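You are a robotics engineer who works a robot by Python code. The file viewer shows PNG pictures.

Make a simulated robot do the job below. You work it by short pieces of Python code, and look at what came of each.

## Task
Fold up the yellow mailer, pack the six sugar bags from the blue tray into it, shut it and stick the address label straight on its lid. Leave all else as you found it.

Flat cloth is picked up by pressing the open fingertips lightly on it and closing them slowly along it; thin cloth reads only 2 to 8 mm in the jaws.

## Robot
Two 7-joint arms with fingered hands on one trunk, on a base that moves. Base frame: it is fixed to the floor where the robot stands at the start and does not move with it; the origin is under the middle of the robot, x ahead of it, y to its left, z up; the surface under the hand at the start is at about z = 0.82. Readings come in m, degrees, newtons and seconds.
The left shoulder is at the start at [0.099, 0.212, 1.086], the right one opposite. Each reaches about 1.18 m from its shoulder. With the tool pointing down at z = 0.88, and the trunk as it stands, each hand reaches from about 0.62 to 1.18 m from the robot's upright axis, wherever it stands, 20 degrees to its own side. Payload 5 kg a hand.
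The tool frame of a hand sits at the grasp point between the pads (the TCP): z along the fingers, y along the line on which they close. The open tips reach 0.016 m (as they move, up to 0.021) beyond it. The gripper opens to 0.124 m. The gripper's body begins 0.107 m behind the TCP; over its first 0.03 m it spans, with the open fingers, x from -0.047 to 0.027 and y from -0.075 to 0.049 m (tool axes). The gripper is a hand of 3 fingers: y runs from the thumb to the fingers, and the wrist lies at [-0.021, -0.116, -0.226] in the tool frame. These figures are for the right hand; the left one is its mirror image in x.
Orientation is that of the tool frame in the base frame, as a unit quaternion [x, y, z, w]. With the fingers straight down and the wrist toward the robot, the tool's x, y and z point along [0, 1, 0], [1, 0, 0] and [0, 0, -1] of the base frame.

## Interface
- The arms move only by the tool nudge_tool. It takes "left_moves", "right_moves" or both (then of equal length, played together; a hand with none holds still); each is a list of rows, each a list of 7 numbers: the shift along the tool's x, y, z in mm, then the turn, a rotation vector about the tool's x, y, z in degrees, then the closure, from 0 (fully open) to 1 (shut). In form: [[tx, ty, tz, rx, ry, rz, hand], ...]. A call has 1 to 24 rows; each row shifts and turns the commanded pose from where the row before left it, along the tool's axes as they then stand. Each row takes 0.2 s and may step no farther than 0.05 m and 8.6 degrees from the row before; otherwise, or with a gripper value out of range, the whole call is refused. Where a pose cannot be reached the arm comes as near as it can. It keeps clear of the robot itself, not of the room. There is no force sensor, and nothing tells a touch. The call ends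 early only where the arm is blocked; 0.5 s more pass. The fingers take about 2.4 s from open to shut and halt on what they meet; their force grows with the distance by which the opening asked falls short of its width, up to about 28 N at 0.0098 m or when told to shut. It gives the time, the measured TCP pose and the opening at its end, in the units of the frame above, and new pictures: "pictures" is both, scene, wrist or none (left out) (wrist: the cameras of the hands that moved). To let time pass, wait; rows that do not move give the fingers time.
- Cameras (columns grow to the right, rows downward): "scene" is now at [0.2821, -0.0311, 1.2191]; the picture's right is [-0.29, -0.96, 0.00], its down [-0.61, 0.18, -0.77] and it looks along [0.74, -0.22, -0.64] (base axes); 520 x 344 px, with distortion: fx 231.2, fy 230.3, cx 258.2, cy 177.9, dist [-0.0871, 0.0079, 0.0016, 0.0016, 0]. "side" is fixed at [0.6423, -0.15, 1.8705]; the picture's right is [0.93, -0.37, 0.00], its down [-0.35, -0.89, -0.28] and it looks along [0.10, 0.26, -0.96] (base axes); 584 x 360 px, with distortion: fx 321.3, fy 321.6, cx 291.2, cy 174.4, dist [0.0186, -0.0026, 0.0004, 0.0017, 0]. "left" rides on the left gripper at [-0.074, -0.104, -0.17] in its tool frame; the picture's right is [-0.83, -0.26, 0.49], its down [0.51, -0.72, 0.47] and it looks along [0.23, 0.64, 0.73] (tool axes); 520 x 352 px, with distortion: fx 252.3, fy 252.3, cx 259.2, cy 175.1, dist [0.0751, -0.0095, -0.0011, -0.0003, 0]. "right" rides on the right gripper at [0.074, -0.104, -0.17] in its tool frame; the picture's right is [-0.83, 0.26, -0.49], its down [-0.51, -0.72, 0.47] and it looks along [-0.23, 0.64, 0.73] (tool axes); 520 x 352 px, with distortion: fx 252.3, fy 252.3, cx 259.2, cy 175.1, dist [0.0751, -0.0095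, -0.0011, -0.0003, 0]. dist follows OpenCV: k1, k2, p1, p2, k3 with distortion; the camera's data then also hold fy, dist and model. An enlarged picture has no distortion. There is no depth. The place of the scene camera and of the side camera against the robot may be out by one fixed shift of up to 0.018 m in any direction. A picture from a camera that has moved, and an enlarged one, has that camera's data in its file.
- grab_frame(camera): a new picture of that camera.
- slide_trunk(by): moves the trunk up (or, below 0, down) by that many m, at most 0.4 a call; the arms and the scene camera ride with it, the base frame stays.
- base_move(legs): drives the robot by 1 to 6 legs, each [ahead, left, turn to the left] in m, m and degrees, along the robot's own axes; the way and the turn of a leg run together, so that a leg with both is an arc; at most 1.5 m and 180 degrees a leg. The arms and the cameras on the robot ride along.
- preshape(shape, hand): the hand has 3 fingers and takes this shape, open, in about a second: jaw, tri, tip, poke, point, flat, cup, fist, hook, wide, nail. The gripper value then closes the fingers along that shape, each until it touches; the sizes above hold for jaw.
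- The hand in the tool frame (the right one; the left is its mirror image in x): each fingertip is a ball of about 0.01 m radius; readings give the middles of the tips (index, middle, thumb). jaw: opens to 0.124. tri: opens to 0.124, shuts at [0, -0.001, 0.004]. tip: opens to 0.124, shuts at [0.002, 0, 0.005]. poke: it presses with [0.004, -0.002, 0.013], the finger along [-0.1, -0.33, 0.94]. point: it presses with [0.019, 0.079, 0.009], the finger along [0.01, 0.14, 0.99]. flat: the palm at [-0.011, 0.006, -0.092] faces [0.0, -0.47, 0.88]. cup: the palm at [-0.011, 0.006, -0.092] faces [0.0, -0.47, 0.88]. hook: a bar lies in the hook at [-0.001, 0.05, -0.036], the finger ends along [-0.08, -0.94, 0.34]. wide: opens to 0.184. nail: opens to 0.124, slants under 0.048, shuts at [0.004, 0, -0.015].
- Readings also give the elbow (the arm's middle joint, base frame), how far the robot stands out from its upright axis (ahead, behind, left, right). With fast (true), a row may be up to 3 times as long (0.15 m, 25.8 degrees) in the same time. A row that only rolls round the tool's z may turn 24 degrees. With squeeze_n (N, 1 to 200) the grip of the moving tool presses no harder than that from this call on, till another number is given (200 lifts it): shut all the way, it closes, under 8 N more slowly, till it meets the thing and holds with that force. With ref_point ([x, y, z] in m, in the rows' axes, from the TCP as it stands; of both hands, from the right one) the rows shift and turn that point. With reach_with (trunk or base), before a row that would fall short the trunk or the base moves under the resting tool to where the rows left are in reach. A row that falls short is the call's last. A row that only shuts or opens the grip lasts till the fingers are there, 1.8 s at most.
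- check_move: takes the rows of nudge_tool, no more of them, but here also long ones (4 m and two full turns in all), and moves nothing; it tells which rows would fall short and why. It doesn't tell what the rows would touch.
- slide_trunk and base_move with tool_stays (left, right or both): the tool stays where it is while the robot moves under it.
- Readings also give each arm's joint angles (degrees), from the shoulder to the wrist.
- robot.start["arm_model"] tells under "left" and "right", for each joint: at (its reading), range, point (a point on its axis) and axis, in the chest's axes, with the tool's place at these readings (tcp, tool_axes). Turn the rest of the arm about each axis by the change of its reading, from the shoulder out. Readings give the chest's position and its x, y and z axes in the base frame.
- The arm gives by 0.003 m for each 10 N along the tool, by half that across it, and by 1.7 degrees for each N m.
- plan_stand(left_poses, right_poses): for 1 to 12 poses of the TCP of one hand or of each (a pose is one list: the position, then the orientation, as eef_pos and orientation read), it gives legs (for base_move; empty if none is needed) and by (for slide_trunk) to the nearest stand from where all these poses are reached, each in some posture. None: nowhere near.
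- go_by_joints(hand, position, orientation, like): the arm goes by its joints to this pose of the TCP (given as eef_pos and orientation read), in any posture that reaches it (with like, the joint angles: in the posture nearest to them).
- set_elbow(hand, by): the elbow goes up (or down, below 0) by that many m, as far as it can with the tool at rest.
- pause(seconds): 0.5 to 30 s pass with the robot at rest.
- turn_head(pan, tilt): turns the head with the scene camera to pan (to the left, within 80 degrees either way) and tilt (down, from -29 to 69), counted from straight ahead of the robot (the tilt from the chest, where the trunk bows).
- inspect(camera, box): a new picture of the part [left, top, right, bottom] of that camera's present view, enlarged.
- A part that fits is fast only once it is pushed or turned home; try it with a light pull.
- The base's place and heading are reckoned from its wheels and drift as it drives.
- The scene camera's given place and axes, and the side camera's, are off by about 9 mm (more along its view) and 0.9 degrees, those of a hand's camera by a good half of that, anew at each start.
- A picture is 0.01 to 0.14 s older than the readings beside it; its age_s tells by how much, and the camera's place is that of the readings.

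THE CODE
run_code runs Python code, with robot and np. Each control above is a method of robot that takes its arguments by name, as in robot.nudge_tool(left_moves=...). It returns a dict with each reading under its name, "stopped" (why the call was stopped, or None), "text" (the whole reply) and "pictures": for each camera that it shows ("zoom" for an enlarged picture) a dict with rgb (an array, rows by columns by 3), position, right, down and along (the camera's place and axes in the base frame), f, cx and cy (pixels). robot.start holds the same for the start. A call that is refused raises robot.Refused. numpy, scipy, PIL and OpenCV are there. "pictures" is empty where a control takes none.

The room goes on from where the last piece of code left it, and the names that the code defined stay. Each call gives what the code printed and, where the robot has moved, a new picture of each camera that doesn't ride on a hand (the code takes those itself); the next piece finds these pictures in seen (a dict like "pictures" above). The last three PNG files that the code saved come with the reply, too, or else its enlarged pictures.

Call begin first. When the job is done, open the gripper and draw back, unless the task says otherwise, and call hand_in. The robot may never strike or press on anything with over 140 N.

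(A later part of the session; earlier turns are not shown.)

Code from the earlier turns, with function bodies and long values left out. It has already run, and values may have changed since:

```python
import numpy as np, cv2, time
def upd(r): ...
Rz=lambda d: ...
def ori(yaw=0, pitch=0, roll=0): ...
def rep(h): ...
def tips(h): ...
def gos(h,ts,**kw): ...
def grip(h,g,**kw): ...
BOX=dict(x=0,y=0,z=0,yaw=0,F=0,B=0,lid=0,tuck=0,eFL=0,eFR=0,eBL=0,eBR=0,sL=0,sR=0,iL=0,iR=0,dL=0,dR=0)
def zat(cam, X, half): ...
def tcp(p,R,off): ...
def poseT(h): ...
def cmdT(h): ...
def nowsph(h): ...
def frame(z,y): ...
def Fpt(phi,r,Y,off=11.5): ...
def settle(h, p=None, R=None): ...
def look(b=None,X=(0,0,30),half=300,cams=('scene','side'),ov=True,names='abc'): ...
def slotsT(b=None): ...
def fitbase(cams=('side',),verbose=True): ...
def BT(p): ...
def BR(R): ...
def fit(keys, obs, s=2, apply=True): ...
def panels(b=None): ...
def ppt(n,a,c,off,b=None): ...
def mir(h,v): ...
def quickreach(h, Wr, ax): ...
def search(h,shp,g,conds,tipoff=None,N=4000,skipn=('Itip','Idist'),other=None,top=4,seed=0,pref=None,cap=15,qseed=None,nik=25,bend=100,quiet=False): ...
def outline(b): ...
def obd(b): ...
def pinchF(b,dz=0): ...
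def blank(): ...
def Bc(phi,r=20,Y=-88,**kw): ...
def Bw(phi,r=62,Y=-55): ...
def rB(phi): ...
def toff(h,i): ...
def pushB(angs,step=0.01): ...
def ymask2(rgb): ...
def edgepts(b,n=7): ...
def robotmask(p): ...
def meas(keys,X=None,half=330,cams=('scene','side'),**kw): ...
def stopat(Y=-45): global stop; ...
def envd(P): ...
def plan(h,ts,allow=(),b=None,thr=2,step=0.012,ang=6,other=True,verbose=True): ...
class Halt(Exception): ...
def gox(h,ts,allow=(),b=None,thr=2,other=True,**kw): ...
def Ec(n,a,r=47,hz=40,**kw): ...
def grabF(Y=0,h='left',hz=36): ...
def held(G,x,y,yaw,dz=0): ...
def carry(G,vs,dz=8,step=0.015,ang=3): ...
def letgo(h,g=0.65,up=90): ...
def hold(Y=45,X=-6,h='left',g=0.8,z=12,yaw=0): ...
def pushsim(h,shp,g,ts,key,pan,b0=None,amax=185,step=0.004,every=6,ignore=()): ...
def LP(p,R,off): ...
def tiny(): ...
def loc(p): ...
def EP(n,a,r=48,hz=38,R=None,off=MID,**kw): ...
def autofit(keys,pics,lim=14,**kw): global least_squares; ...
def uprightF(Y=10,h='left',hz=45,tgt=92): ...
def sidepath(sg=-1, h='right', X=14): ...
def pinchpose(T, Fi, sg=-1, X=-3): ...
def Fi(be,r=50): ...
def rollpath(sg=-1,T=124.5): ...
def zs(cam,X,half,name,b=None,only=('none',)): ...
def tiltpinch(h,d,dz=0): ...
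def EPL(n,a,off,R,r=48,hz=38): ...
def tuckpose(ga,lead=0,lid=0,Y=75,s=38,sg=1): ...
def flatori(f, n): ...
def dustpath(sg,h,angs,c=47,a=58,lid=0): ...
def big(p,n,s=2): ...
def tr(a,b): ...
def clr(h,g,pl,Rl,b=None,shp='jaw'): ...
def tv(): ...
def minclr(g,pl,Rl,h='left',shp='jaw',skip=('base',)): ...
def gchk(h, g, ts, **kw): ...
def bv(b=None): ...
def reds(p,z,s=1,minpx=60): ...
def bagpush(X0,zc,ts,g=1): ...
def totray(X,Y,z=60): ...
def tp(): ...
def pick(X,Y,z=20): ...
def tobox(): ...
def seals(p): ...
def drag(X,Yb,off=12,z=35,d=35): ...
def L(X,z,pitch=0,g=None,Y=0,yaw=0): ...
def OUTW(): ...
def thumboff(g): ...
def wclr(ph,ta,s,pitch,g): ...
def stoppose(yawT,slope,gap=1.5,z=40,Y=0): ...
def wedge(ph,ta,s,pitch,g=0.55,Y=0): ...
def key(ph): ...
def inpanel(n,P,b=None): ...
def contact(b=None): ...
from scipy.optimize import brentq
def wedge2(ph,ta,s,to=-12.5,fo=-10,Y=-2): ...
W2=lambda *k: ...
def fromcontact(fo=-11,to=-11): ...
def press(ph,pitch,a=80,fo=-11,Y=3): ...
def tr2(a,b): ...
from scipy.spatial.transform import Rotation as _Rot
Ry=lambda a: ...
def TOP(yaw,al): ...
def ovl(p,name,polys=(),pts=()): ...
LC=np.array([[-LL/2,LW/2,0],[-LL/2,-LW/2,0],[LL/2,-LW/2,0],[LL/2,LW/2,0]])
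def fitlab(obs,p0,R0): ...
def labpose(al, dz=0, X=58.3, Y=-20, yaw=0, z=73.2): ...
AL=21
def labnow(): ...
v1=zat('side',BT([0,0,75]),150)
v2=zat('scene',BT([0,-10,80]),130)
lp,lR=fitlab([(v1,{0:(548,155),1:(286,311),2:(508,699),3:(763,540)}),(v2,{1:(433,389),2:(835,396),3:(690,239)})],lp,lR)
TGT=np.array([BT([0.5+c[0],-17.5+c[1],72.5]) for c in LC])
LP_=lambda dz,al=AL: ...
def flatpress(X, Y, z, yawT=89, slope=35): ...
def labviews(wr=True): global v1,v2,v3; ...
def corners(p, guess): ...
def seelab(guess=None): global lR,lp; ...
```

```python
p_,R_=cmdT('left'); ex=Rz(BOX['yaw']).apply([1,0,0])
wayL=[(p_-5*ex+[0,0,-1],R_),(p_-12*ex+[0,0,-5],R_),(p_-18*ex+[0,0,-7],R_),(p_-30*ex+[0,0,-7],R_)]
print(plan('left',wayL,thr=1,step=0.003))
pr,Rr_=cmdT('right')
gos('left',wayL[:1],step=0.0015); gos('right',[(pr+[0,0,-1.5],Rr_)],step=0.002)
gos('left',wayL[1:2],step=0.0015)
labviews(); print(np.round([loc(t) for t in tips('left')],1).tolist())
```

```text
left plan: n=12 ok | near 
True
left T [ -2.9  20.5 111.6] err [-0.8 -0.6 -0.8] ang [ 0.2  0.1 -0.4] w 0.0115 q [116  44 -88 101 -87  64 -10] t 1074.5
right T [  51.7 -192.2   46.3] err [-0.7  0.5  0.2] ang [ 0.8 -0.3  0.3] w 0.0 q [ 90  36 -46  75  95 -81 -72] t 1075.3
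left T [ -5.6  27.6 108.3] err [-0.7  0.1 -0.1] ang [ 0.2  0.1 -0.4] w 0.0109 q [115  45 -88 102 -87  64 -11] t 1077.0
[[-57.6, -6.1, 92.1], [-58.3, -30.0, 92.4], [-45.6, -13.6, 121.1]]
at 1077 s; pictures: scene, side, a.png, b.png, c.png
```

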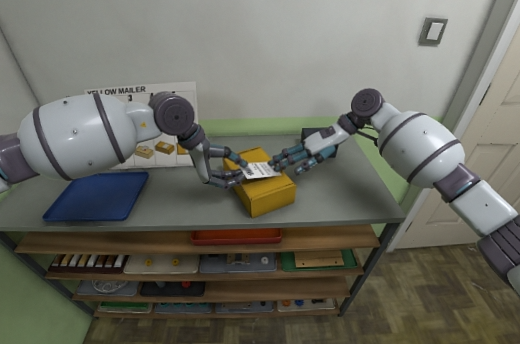

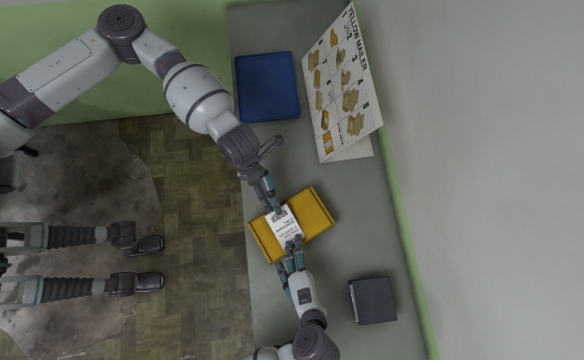

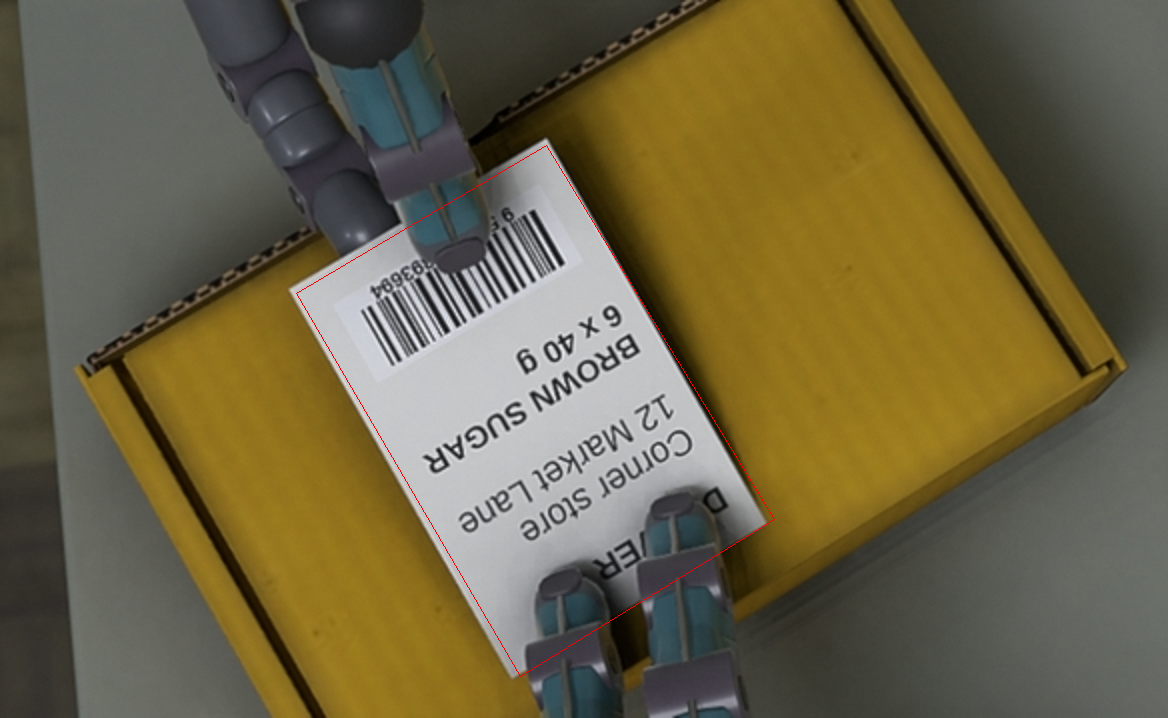

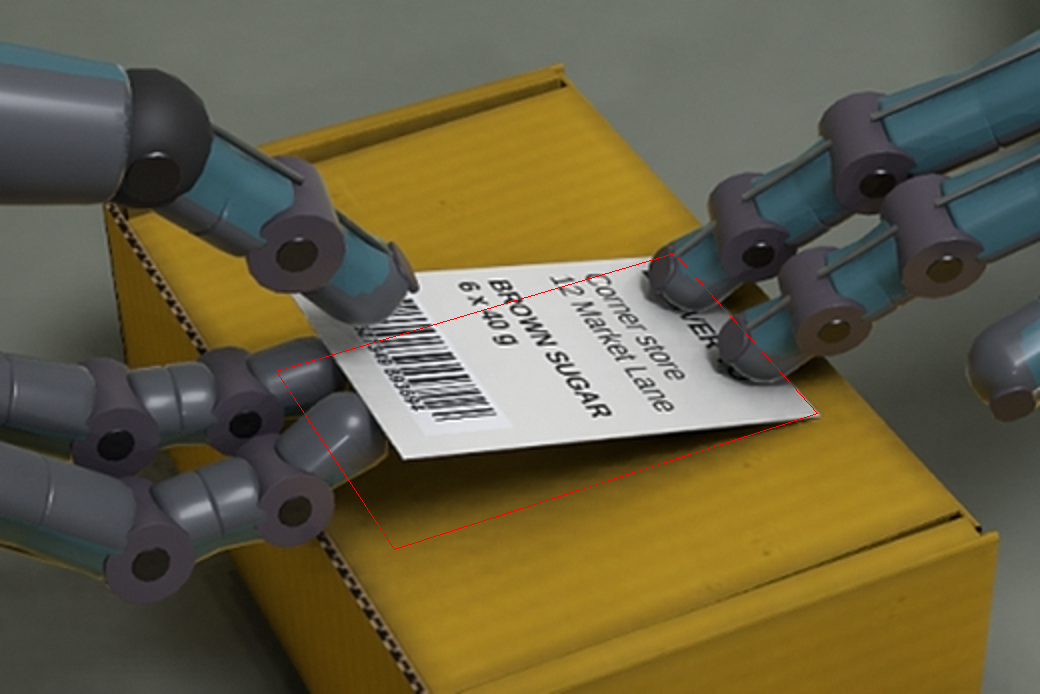

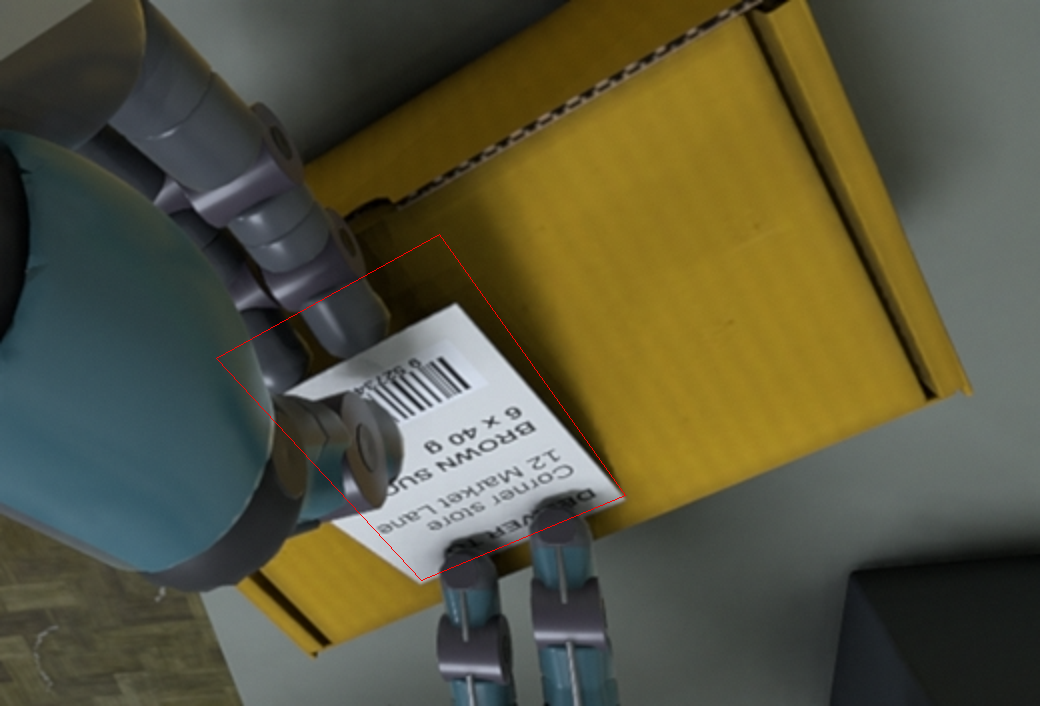

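```python
gos('right',[(pr+[0,0,-2.5],Rr_)],step=0.002)
gos('left',wayL[2:],step=0.0015)
labviews(); print(np.round([loc(t) for t in tips('right')[:2]],1).tolist())
```

```text
right T [  52.6 -192.2   46.7] err [0.2 0.6 1.6] ang [ 1.  -0.4  0.3] w 0.0 q [ 90  36 -46  75  95 -81 -72] t 1077.8
left T [-13.4  42.1 104.5] err [-1.2 -1.8 -1.9] ang [ 0.2  0.1 -0.4] w 0.0104 q [115  47 -88 103 -87  64 -11] t 1080.9
[[52.3, -34.0, 83.5], [50.7, -0.4, 81.9]]
at 1081 s; pictures: scene, side, a.png, b.png, c.png
```

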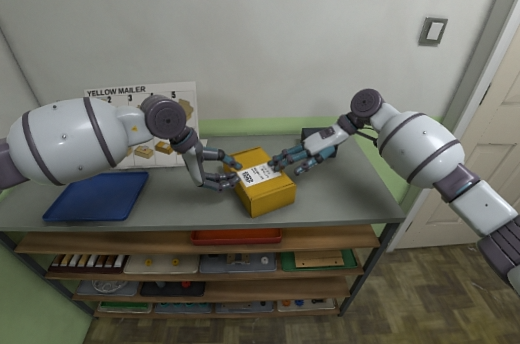

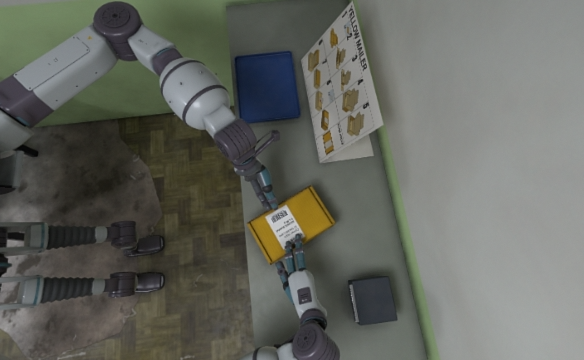

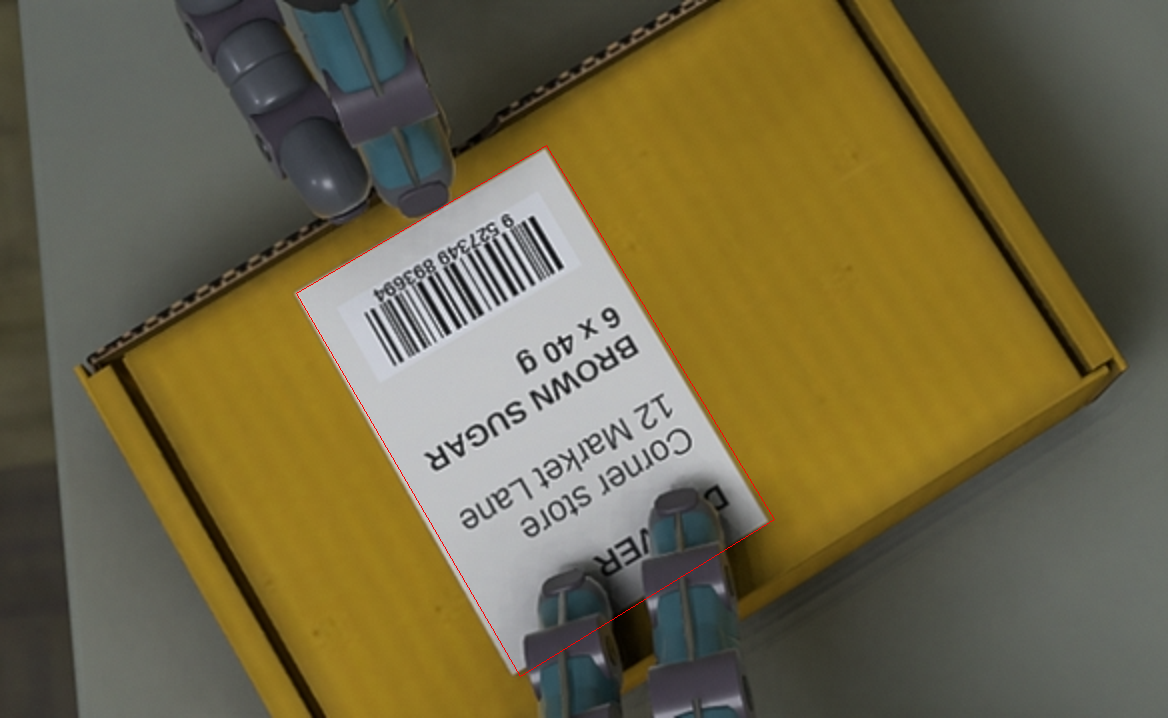

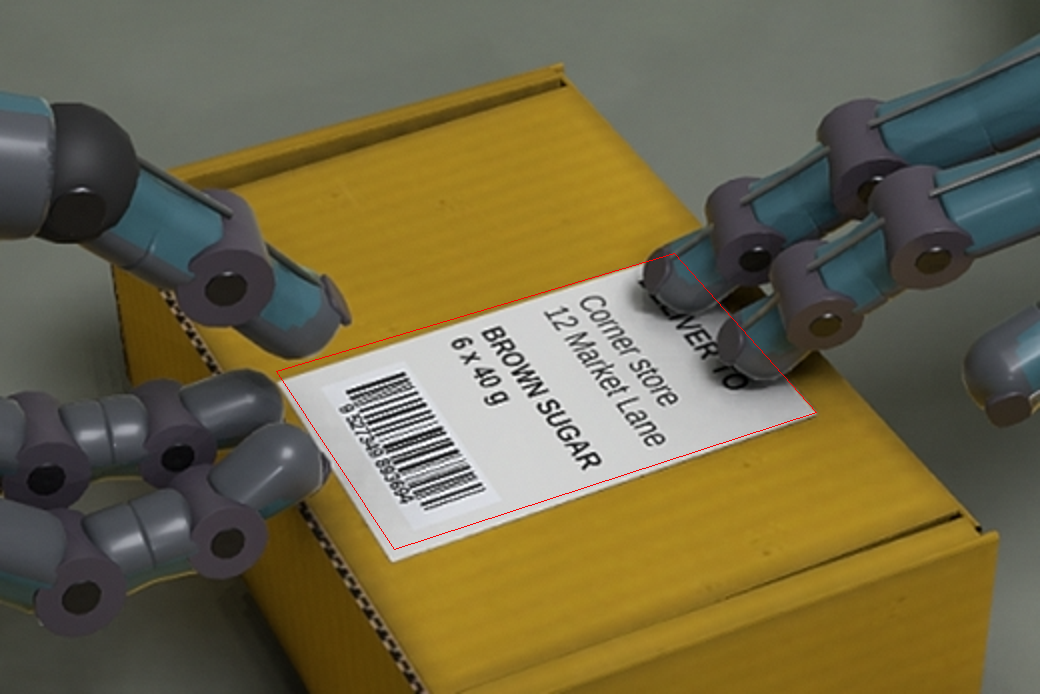

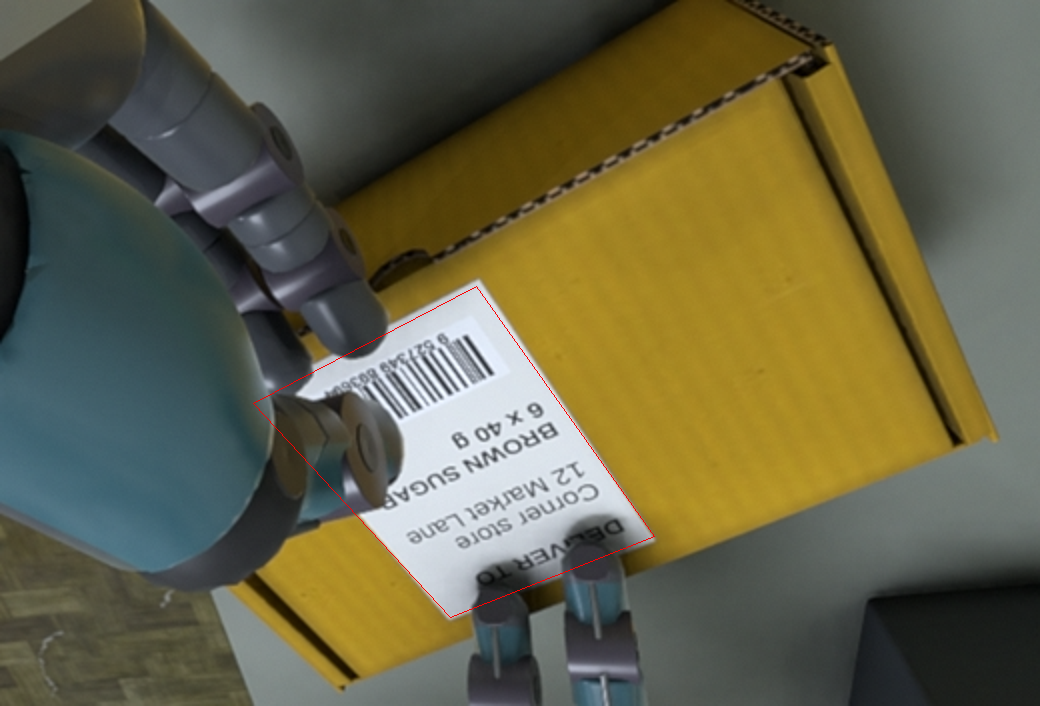

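```python
p_,R_=cmdT('left'); gos('left',[(p_-25*ex+[0,0,10],R_)],step=0.008); gox('left',[(p_-90*ex+[-60,0,90],R_)],step=0.03)
gos('right',[(pr+[0,0,-4.5],Rr_)],step=0.002); upd(robot.pause(seconds=1))
gos('right',[(pr+[0,0,14],Rr_)],step=0.005); settle('right')
IO,MO,THO=[np.array(toff('right',i)) for i in range(3)]
def flatpress(X,Y,z,yawT=89,slope=42):
    a=np.radians(yawT); s=np.radians(slope); f=np.array([np.cos(a)*np.cos(s),np.sin(a)*np.cos(s),-np.sin(s)]); R0=flatori(f,[0,0,-1])
    rho=brentq(lambda r:(_Rot.from_rotvec(f*r)*R0).apply(IO-MO)[2],-0.8,0.8); R=_Rot.from_rotvec(f*rho)*R0
    return tcp(BT([X,Y,z]),R,(IO+MO)/2),R
p,R=flatpress(0,-17.5,78); print([np.round(loc(p+R.apply(o)),1) for o in (IO,MO,THO)])
surf=lambda X: 71.4+X*0.026
gos('right',[flatpress(0,-17.5,96)],step=0.012)
gos('right',[flatpress(0,-17.5,surf(0)+10-4.5)],step=0.003); upd(robot.pause(seconds=1)); print(np.round([loc(t) for t in tips('right')],1).tolist())
labviews(); tiny()
```

```text
left T [-23.5  65.6 115.9] err [-1.1 -1.2 -0.5] ang [ 0.2  0.1 -0.4] w 0.0104 q [115  50 -87 105 -86  64 -12] t 1082.2
left T [-110.   125.6  193.3] err [-1.2 -0.6 -3.1] ang [ 0.2  0.1 -0.4] w 0.0104 q [120  62 -84 118 -80  70 -10] t 1083.9
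right T [  53.8 -193.2   44.2] err [ 1.4 -0.5  1.1] ang [ 0.7 -0.4 -0.1] w 0.1191 q [ 90  36 -47  75  96 -80 -72] t 1084.6
right T [  51.6 -192.6   60.2] err [-0.8  0.2 -1.4] ang [ 0.1 -0.4 -0.1] w 0.1191 q [ 91  36 -47  76  95 -82 -70] t 1086.9
[array([  2.1, -34.3,  78. ]), array([-2.1, -0.7, 78. ]), array([ 38.5, -85.4, 101. ])]
right T [  41.9 -148.    76.8] err [ 1.4 -0.1 -0.4] ang [-0.   0.1 -0.1] w 0.1191 q [ 94  34 -51  81  88 -83 -66] t 1089.2
right T [  41.4 -147.7   61. ] err [0.9 0.2 2.9] ang [ 0.5  0.4 -0.1] w 0.1191 q [ 92  34 -51  81  88 -82 -67] t 1091.1
[[1.3, -33.3, 82.0], [-2.1, 0.9, 82.0], [39.0, -84.2, 103.7]]
at 1092 s; pictures: scene, side, b.png, c.png, t.png
```

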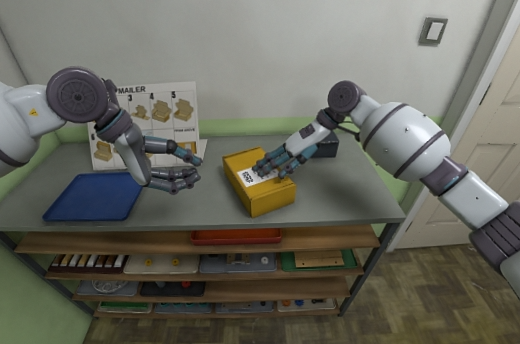

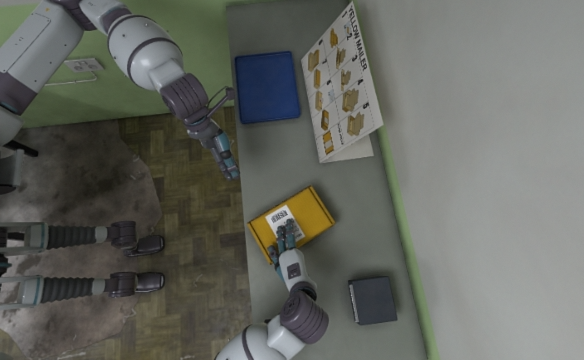

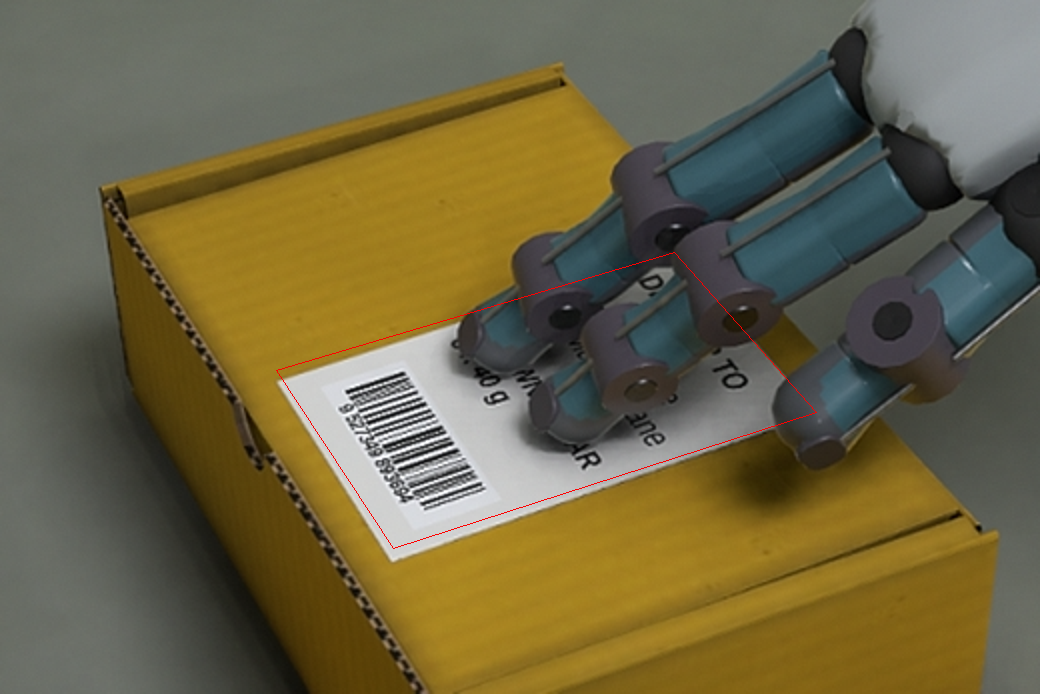

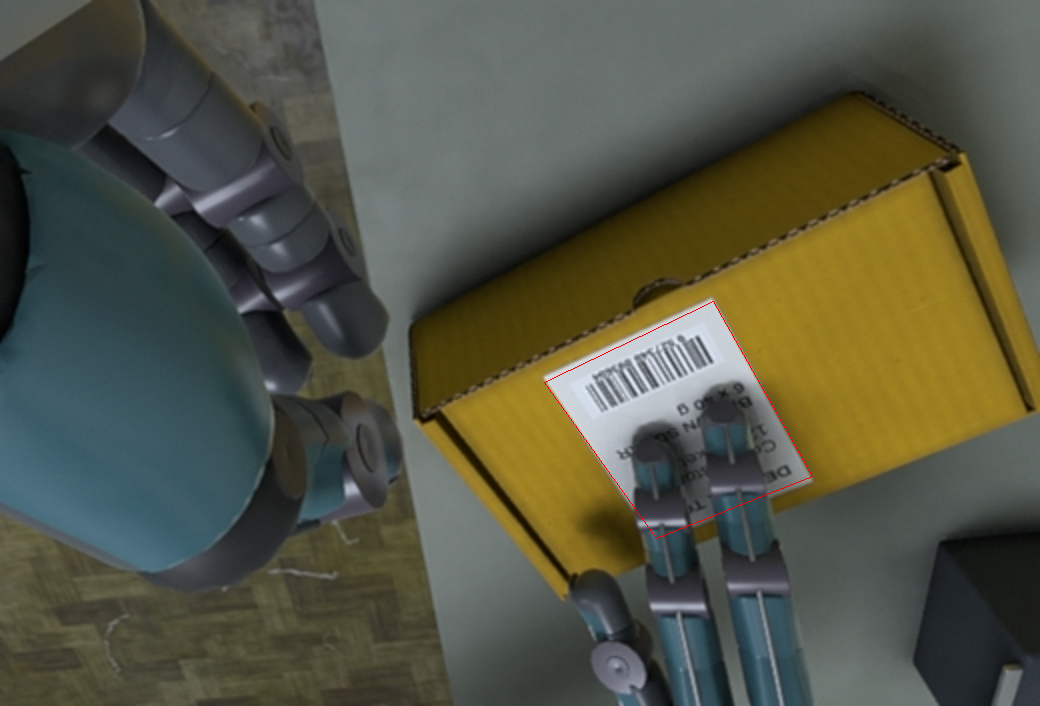

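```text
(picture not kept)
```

```python
cur=(0,-17.5)
for X,Y in [(-22,-8),(-44,-8),(-44,-28),(-22,-28),(0,-28),(22,-28),(45,-28),(45,-8),(22,-8),(0,-8)]:
    gos('right',[flatpress(*cur,surf(cur[0])+18)],step=0.005,quiet=True)
    gos('right',[flatpress(X,Y,surf(X)+17),flatpress(X,Y,surf(X)+12)],step=0.012,quiet=True)
    gos('right',[flatpress(X,Y,surf(X)+10-5.5)],step=0.003,quiet=True); upd(robot.pause(seconds=0.6)); cur=(X,Y)
    print(cur,np.round([loc(t) for t in tips('right')[:2]],1).tolist(),np.round(poseT('right')[0]-cmdT('right')[0],1))
gos('right',[flatpress(*cur,110)],step=0.008); settle('right')
gox('right',[flatpress(120,-60,170),([-150,-380,200],ori(55,0))],step=0.03)
labviews(); C=seelab(TGT)
```

```text
(-22, -8) [[-22.5, -26.6, 80.3], [-25.4, 8.4, 78.0]] [-0.9  0.5  0.8]
(-44, -8) [[-40.8, -25.5, 77.3], [-44.9, 7.5, 78.7]] [ 0.2 -0.9  1.5]
(-44, -28) [[-41.7, -43.3, 77.5], [-45.7, -10.2, 77.7]] [2.  0.1 1.5]
(-22, -28) [[-21.2, -43.1, 80.2], [-25.7, -9.3, 79.7]] [1.1 1.7 3.2]
(0, -28) [[-2.4, -47.3, 85.0], [-1.2, -9.7, 78.3]] [ 0.7 -1.3  0.7]
(22, -28) [[24.0, -44.0, 83.6], [18.4, -9.8, 82.9]] [1.  0.3 4.5]
(45, -28) [[45.6, -44.2, 84.5], [43.8, -7.1, 81.4]] [ 3.6 -0.6  2.2]
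(45, -8) [[48.0, -23.3, 82.7], [45.1, 10.3, 81.9]] [ 2.4 -0.9  4.1]
(22, -8) [[25.2, -24.3, 82.0], [20.8, 9.9, 82.3]] [ 1.7 -1.4  3.1]
(0, -8) [[4.2, -23.8, 82.8], [-0.7, 10.6, 81.3]] [ 2.4 -2.2  2.9]
right T [  50.8 -144.8   92.8] err [ 1.6 -0.8  1.6] ang [-0.   0.1  0.1] w 0.0 q [ 96  33 -51  80  89 -84 -66] t 1132.6
right T [-148.9 -378.4  200.5] err [1.1 1.6 0.5] ang [-0.1 -0.1  0. ] w 0.0 q [ 83  74 -37 112 100 -74 -22] t 1136.7
res mm [ 0.1 -0.1 -0.1  0.  -0.1  0.2  0.1  0.  -0.2  0.1 -0.1 -0.   0.   0.   0.1 -0. ]
[[-56.5, 20.0, 69.2], [-57.4, -55.7, 69.2], [55.9, -57.0, 73.8], [56.8, 18.7, 73.8]] yaw,pitch,roll [-0.67 -2.31 -0.02]
at 1137 s; pictures: scene, side, a.png, b.png, c.png
```

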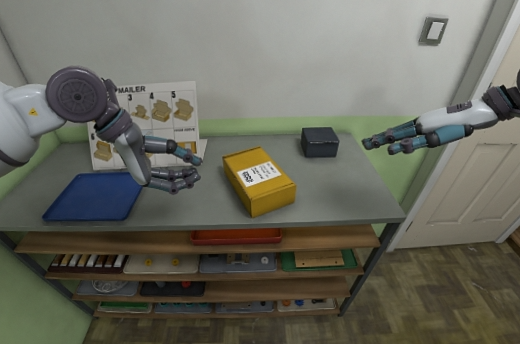

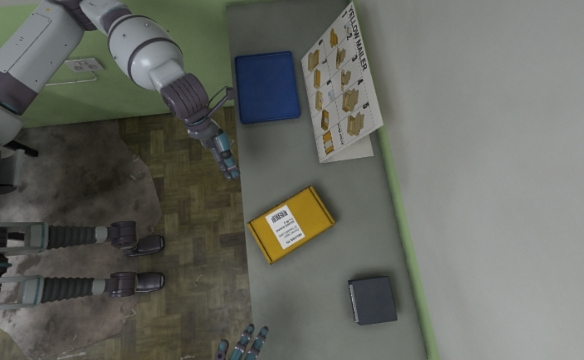

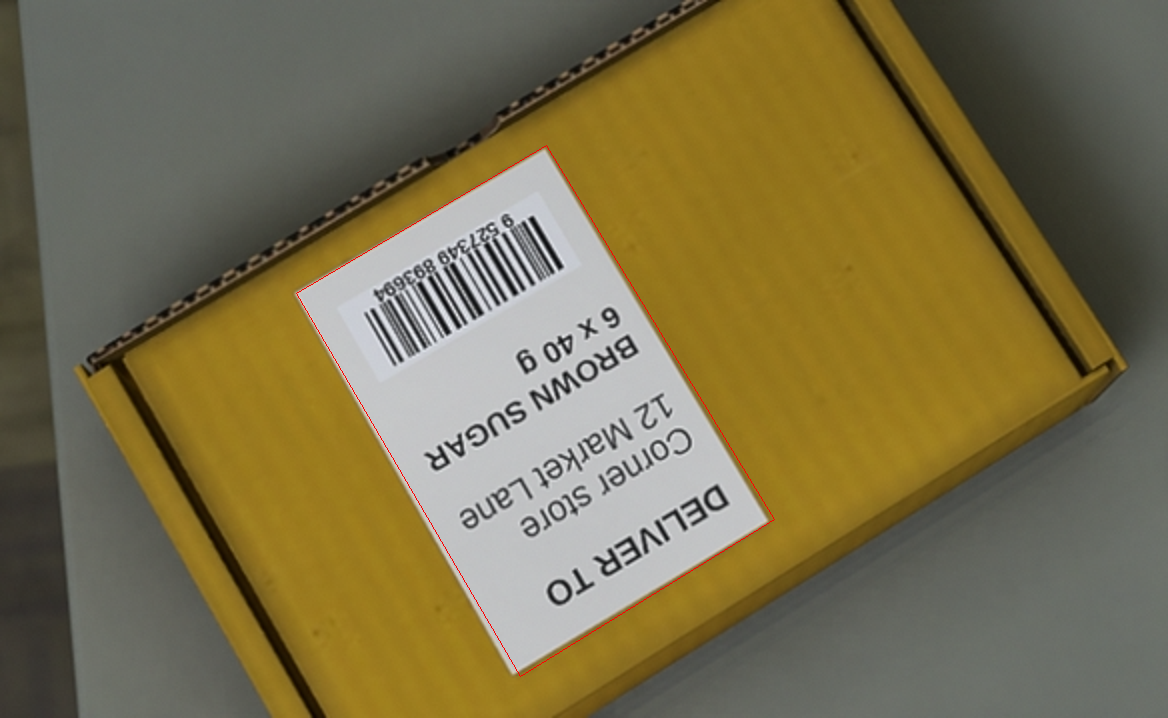

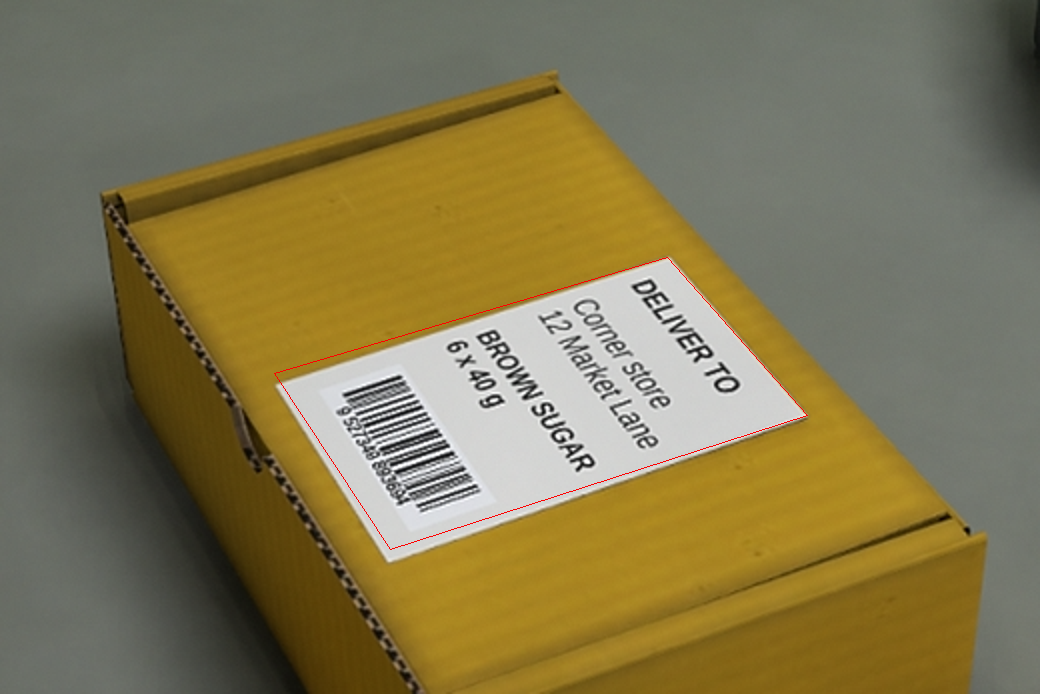

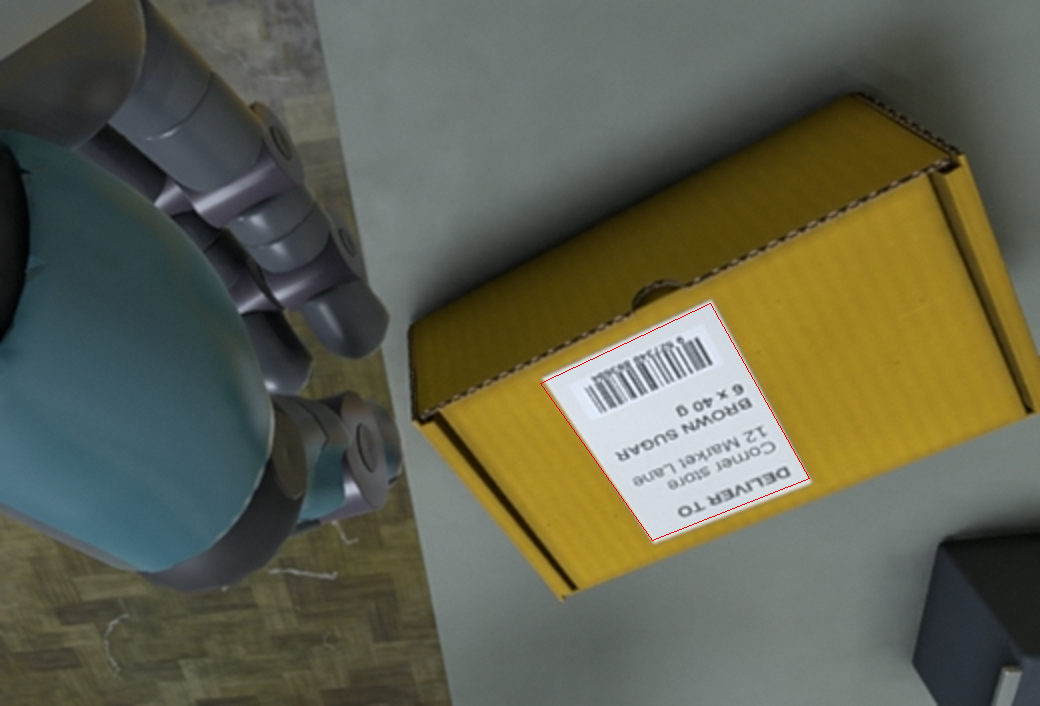

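```python
C0=C.copy()
grip('left',0.8)
Rb=BR(TOP(0,21)); Fo=(np.array(toff('left',0))+np.array(toff('left',1)))/2
blk=lambda gap: (tcp(BT([-72.5-12-gap,-17.5,45]),Rb,Fo),Rb)
print(plan('left',[(blk(60)[0]+[0,0,40],Rb),blk(25),blk(2)],thr=0))
gox('left',[(blk(60)[0]+[0,0,40],Rb),blk(25)],step=0.02); settle('left'); gos('left',[blk(2)],step=0.006); print(np.round([loc(t) for t in tips('left')],1).tolist())
gox('right',[flatpress(120,-60,170),flatpress(38,-17.5,100)],step=0.03); settle('right')
gos('right',[flatpress(38,-17.5,surf(38)+10-2)],step=0.003)
gos('right',[flatpress(26,-17.5,surf(26)+10-2)],step=0.002); print(np.round([loc(t) for t in tips('right')[:2]],1).tolist())
gos('right',[flatpress(26,-17.5,100)],step=0.005); gos('right',[flatpress(110,-17.5,130)],step=0.02)
labviews(); C=seelab(TGT); print(np.round(C-C0,1)); b1=dict(BOX); V={c:zat(c,BT([0,0,60]),170) for c in('scene','side')}
```

```text
left plan: n=17 ok | near F-Itip 4@16
True
left T [-26.9  74.   64.9] err [-0.9 -0.  -2.5] ang [ 0.3  0.1 -0.2] w 0.025 q [109  53 -87 107 -91  54 -15] t 1140.2
left T [-17.   52.1  68.8] err [-0.3 -1.   1.4] ang [-0.2  0.2 -0. ] w 0.025 q [110  50 -88 105 -92  54 -14] t 1142.6
[[-85.7, -6.2, 46.3], [-85.8, -30.4, 46.5], [-71.3, -14.3, 88.9]]
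right T [  57.1 -182.6   82.5] err [1.2 0.  1.3] ang [-0.3  0.2 -0. ] w 0.0 q [ 95  35 -50  78  90 -84 -70] t 1145.6
right T [  55.7 -183.9   62. ] err [-0.2 -1.2  0.5] ang [ 0.8 -0.3 -0.3] w 0.0 q [ 93  35 -50  78  90 -82 -71] t 1148.4
right T [  51.3 -171.2   61. ] err [ 0.3  0.5 -0.2] ang [ 0.3 -0.2 -0.2] w 0.119 q [ 93  35 -51  79  90 -82 -70] t 1150.2
[[27.6, -33.3, 80.7], [23.7, -0.2, 80.8]]
right T [  51.6 -171.6   82. ] err [0.5 0.  0.8] ang [-0.2 -0.3 -0. ] w 0.0 q [ 94  35 -50  80  89 -83 -69] t 1151.4
right T [  83.2 -247.5  111.1] err [-2.   0.9 -0.1] ang [ 0.1 -0.2 -0.1] w 0.0 q [ 97  36 -48  71  92 -88 -77] t 1152.8
res mm [ 0.1 -0.1 -0.1  0.  -0.1  0.3  0.1  0.1 -0.5  0.1  0.  -0.   0.  -0.   0.1 -0. ]
[[-56.4, 20.0, 69.3], [-57.3, -55.7, 69.3], [56.0, -57.1, 73.9], [56.9, 18.6, 73.9]] yaw,pitch,roll [-0.71 -2.35  0.01]
[[ 0.  -0.1  0.1]
 [ 0.  -0.   0. ]
 [-0.  -0.1  0.1]
 [-0.  -0.1  0.2]]
at 1153 s; pictures: scene, side, a.png, b.png, c.png
```

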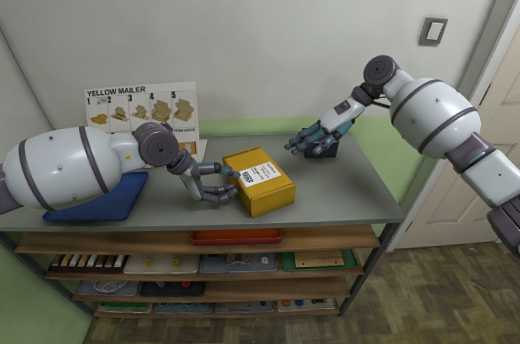

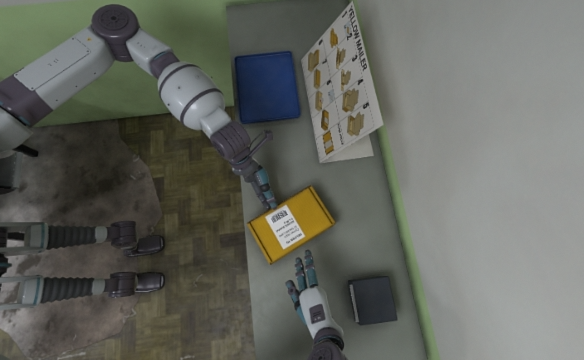

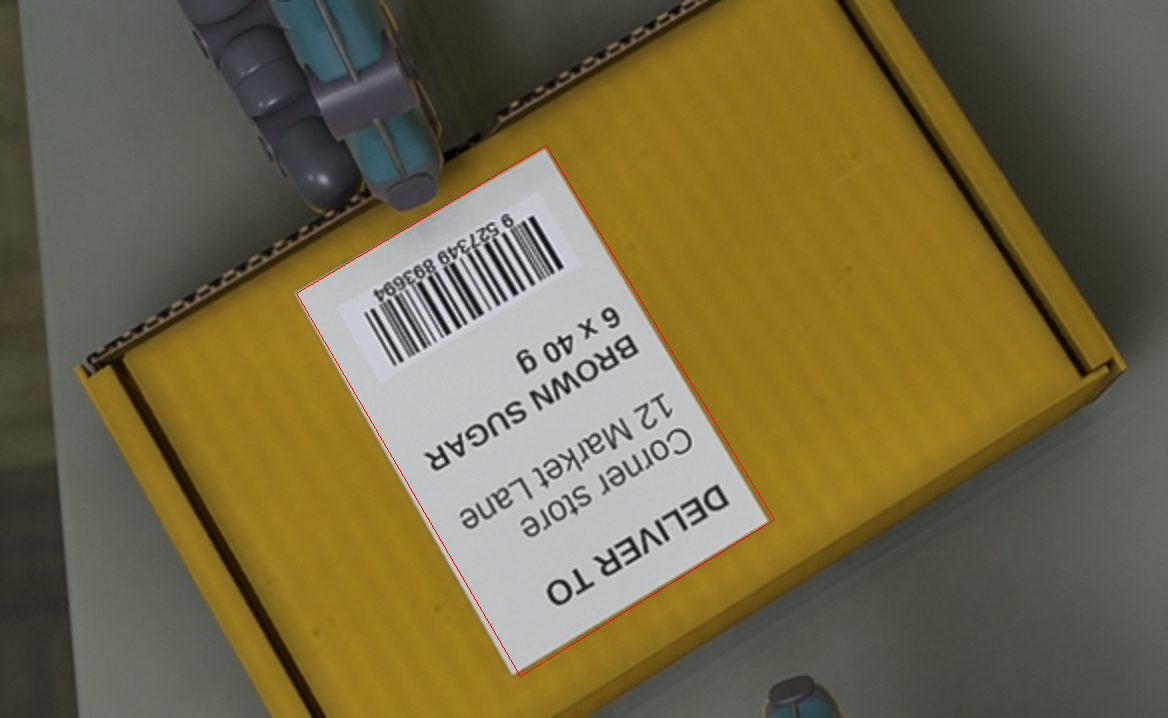

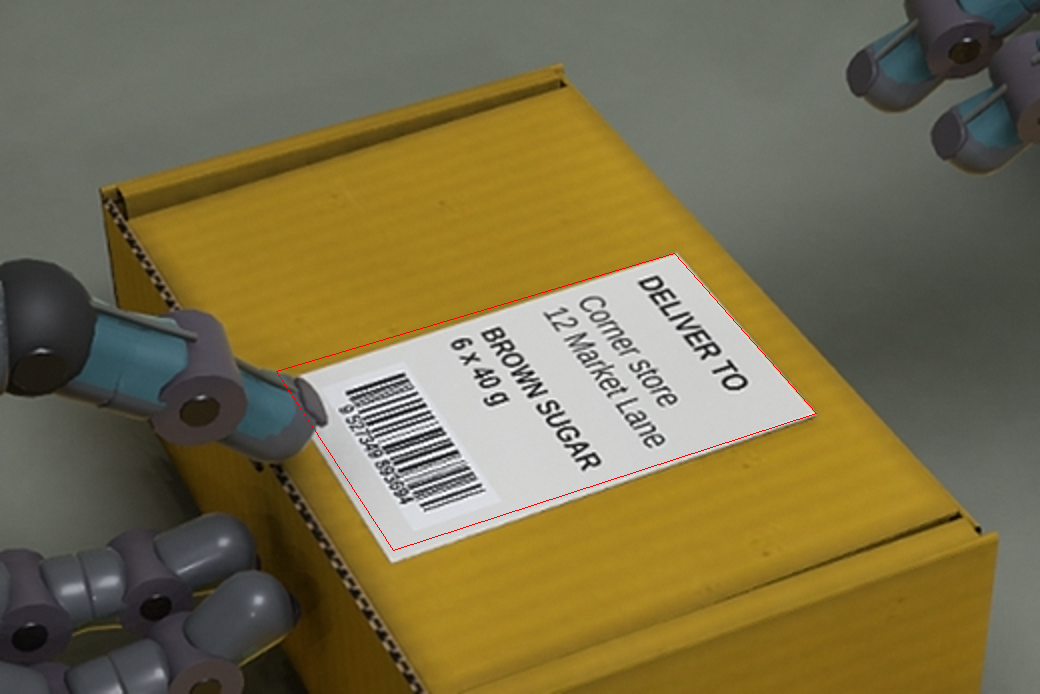

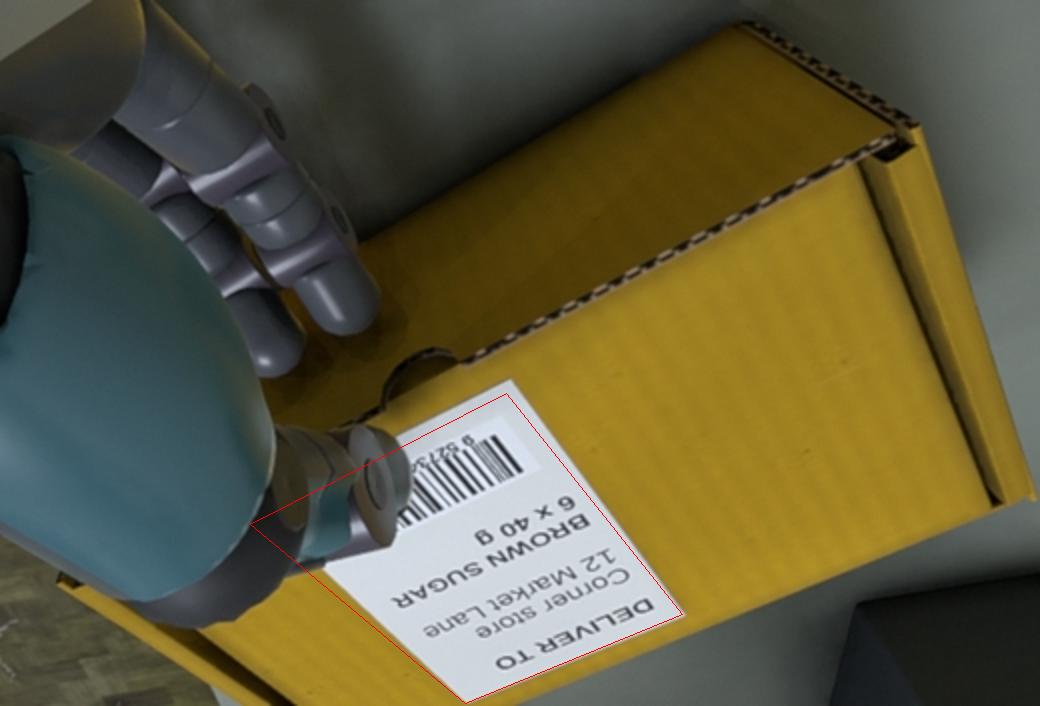

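```python
surf=lambda X: 71.55+0.0407*X
for Y in (-9,-27):
    gos('right',[flatpress(45,Y,98)],step=0.02,quiet=True); gos('right',[flatpress(45,Y,surf(45)+10-4)],step=0.003,quiet=True)
    gos('right',[flatpress(-22,Y,surf(-22)+10-4)],step=0.004); print(np.round([loc(t) for t in tips('right')[:2]],1).tolist())
    gos('right',[flatpress(-22,Y,98)],step=0.005,quiet=True)
gos('right',[flatpress(110,-17.5,130)],step=0.02)
gos('left',[blk(30)],step=0.008); gox('left',[(blk(90)[0]+[-60,0,110],Rb)],step=0.03)
labviews(); C=seelab(TGT); print(np.round([loc(a)-loc(b) for a,b in zip(C,C0)],1))
```

```text
right T [  40.2 -123.2   58.9] err [0.9 1.1 1.1] ang [ 0.8 -0.2 -0.2] w 0.119 q [ 92  33 -52  82  87 -80 -66] t 1160.0
[[-21.5, -23.9, 80.2], [-24.2, 8.9, 79.7]]
right T [  22.7 -132.1   60.1] err [-0.2 -0.4  2.3] ang [ 0.9 -0.  -0.3] w 0.119 q [ 91  35 -51  85  88 -80 -64] t 1168.2
[[-18.8, -44.7, 80.2], [-23.1, -10.5, 81.2]]
right T [  85.1 -249.5  112.1] err [-0.  -1.   0.9] ang [ 0.2 -0.3  0. ] w 0.0 q [ 98  36 -48  70  92 -88 -77] t 1171.3
left T [-29.4  78.1  68.4] err [-1.4 -0.5  1. ] ang [-0.1  0.2 -0.1] w 0.025 q [109  54 -87 107 -91  54 -15] t 1172.6
left T [-113.4  132.6  178.3] err [-1.  -0.9  0.9] ang [-0.2 -0.1  0.2] w 0.025 q [116  66 -82 121 -84  62 -12] t 1174.1
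res mm [ 0.1 -0.1 -0.1  0.1 -0.1  0.3  0.2  0.1 -0.2  0.1 -0.1 -0.  -0.  -0.   0.  -0. ]
[[-56.5, 20.0, 69.2], [-57.4, -55.7, 69.3], [55.9, -57.0, 73.8], [56.8, 18.7, 73.8]] yaw,pitch,roll [-0.68 -2.3  -0.03]
[[-0. -0.  0.]
 [-0. -0.  0.]
 [-0. -0.  0.]
 [-0. -0. -0.]]
at 1174 s; pictures: scene, side, a.png, b.png, c.png
```

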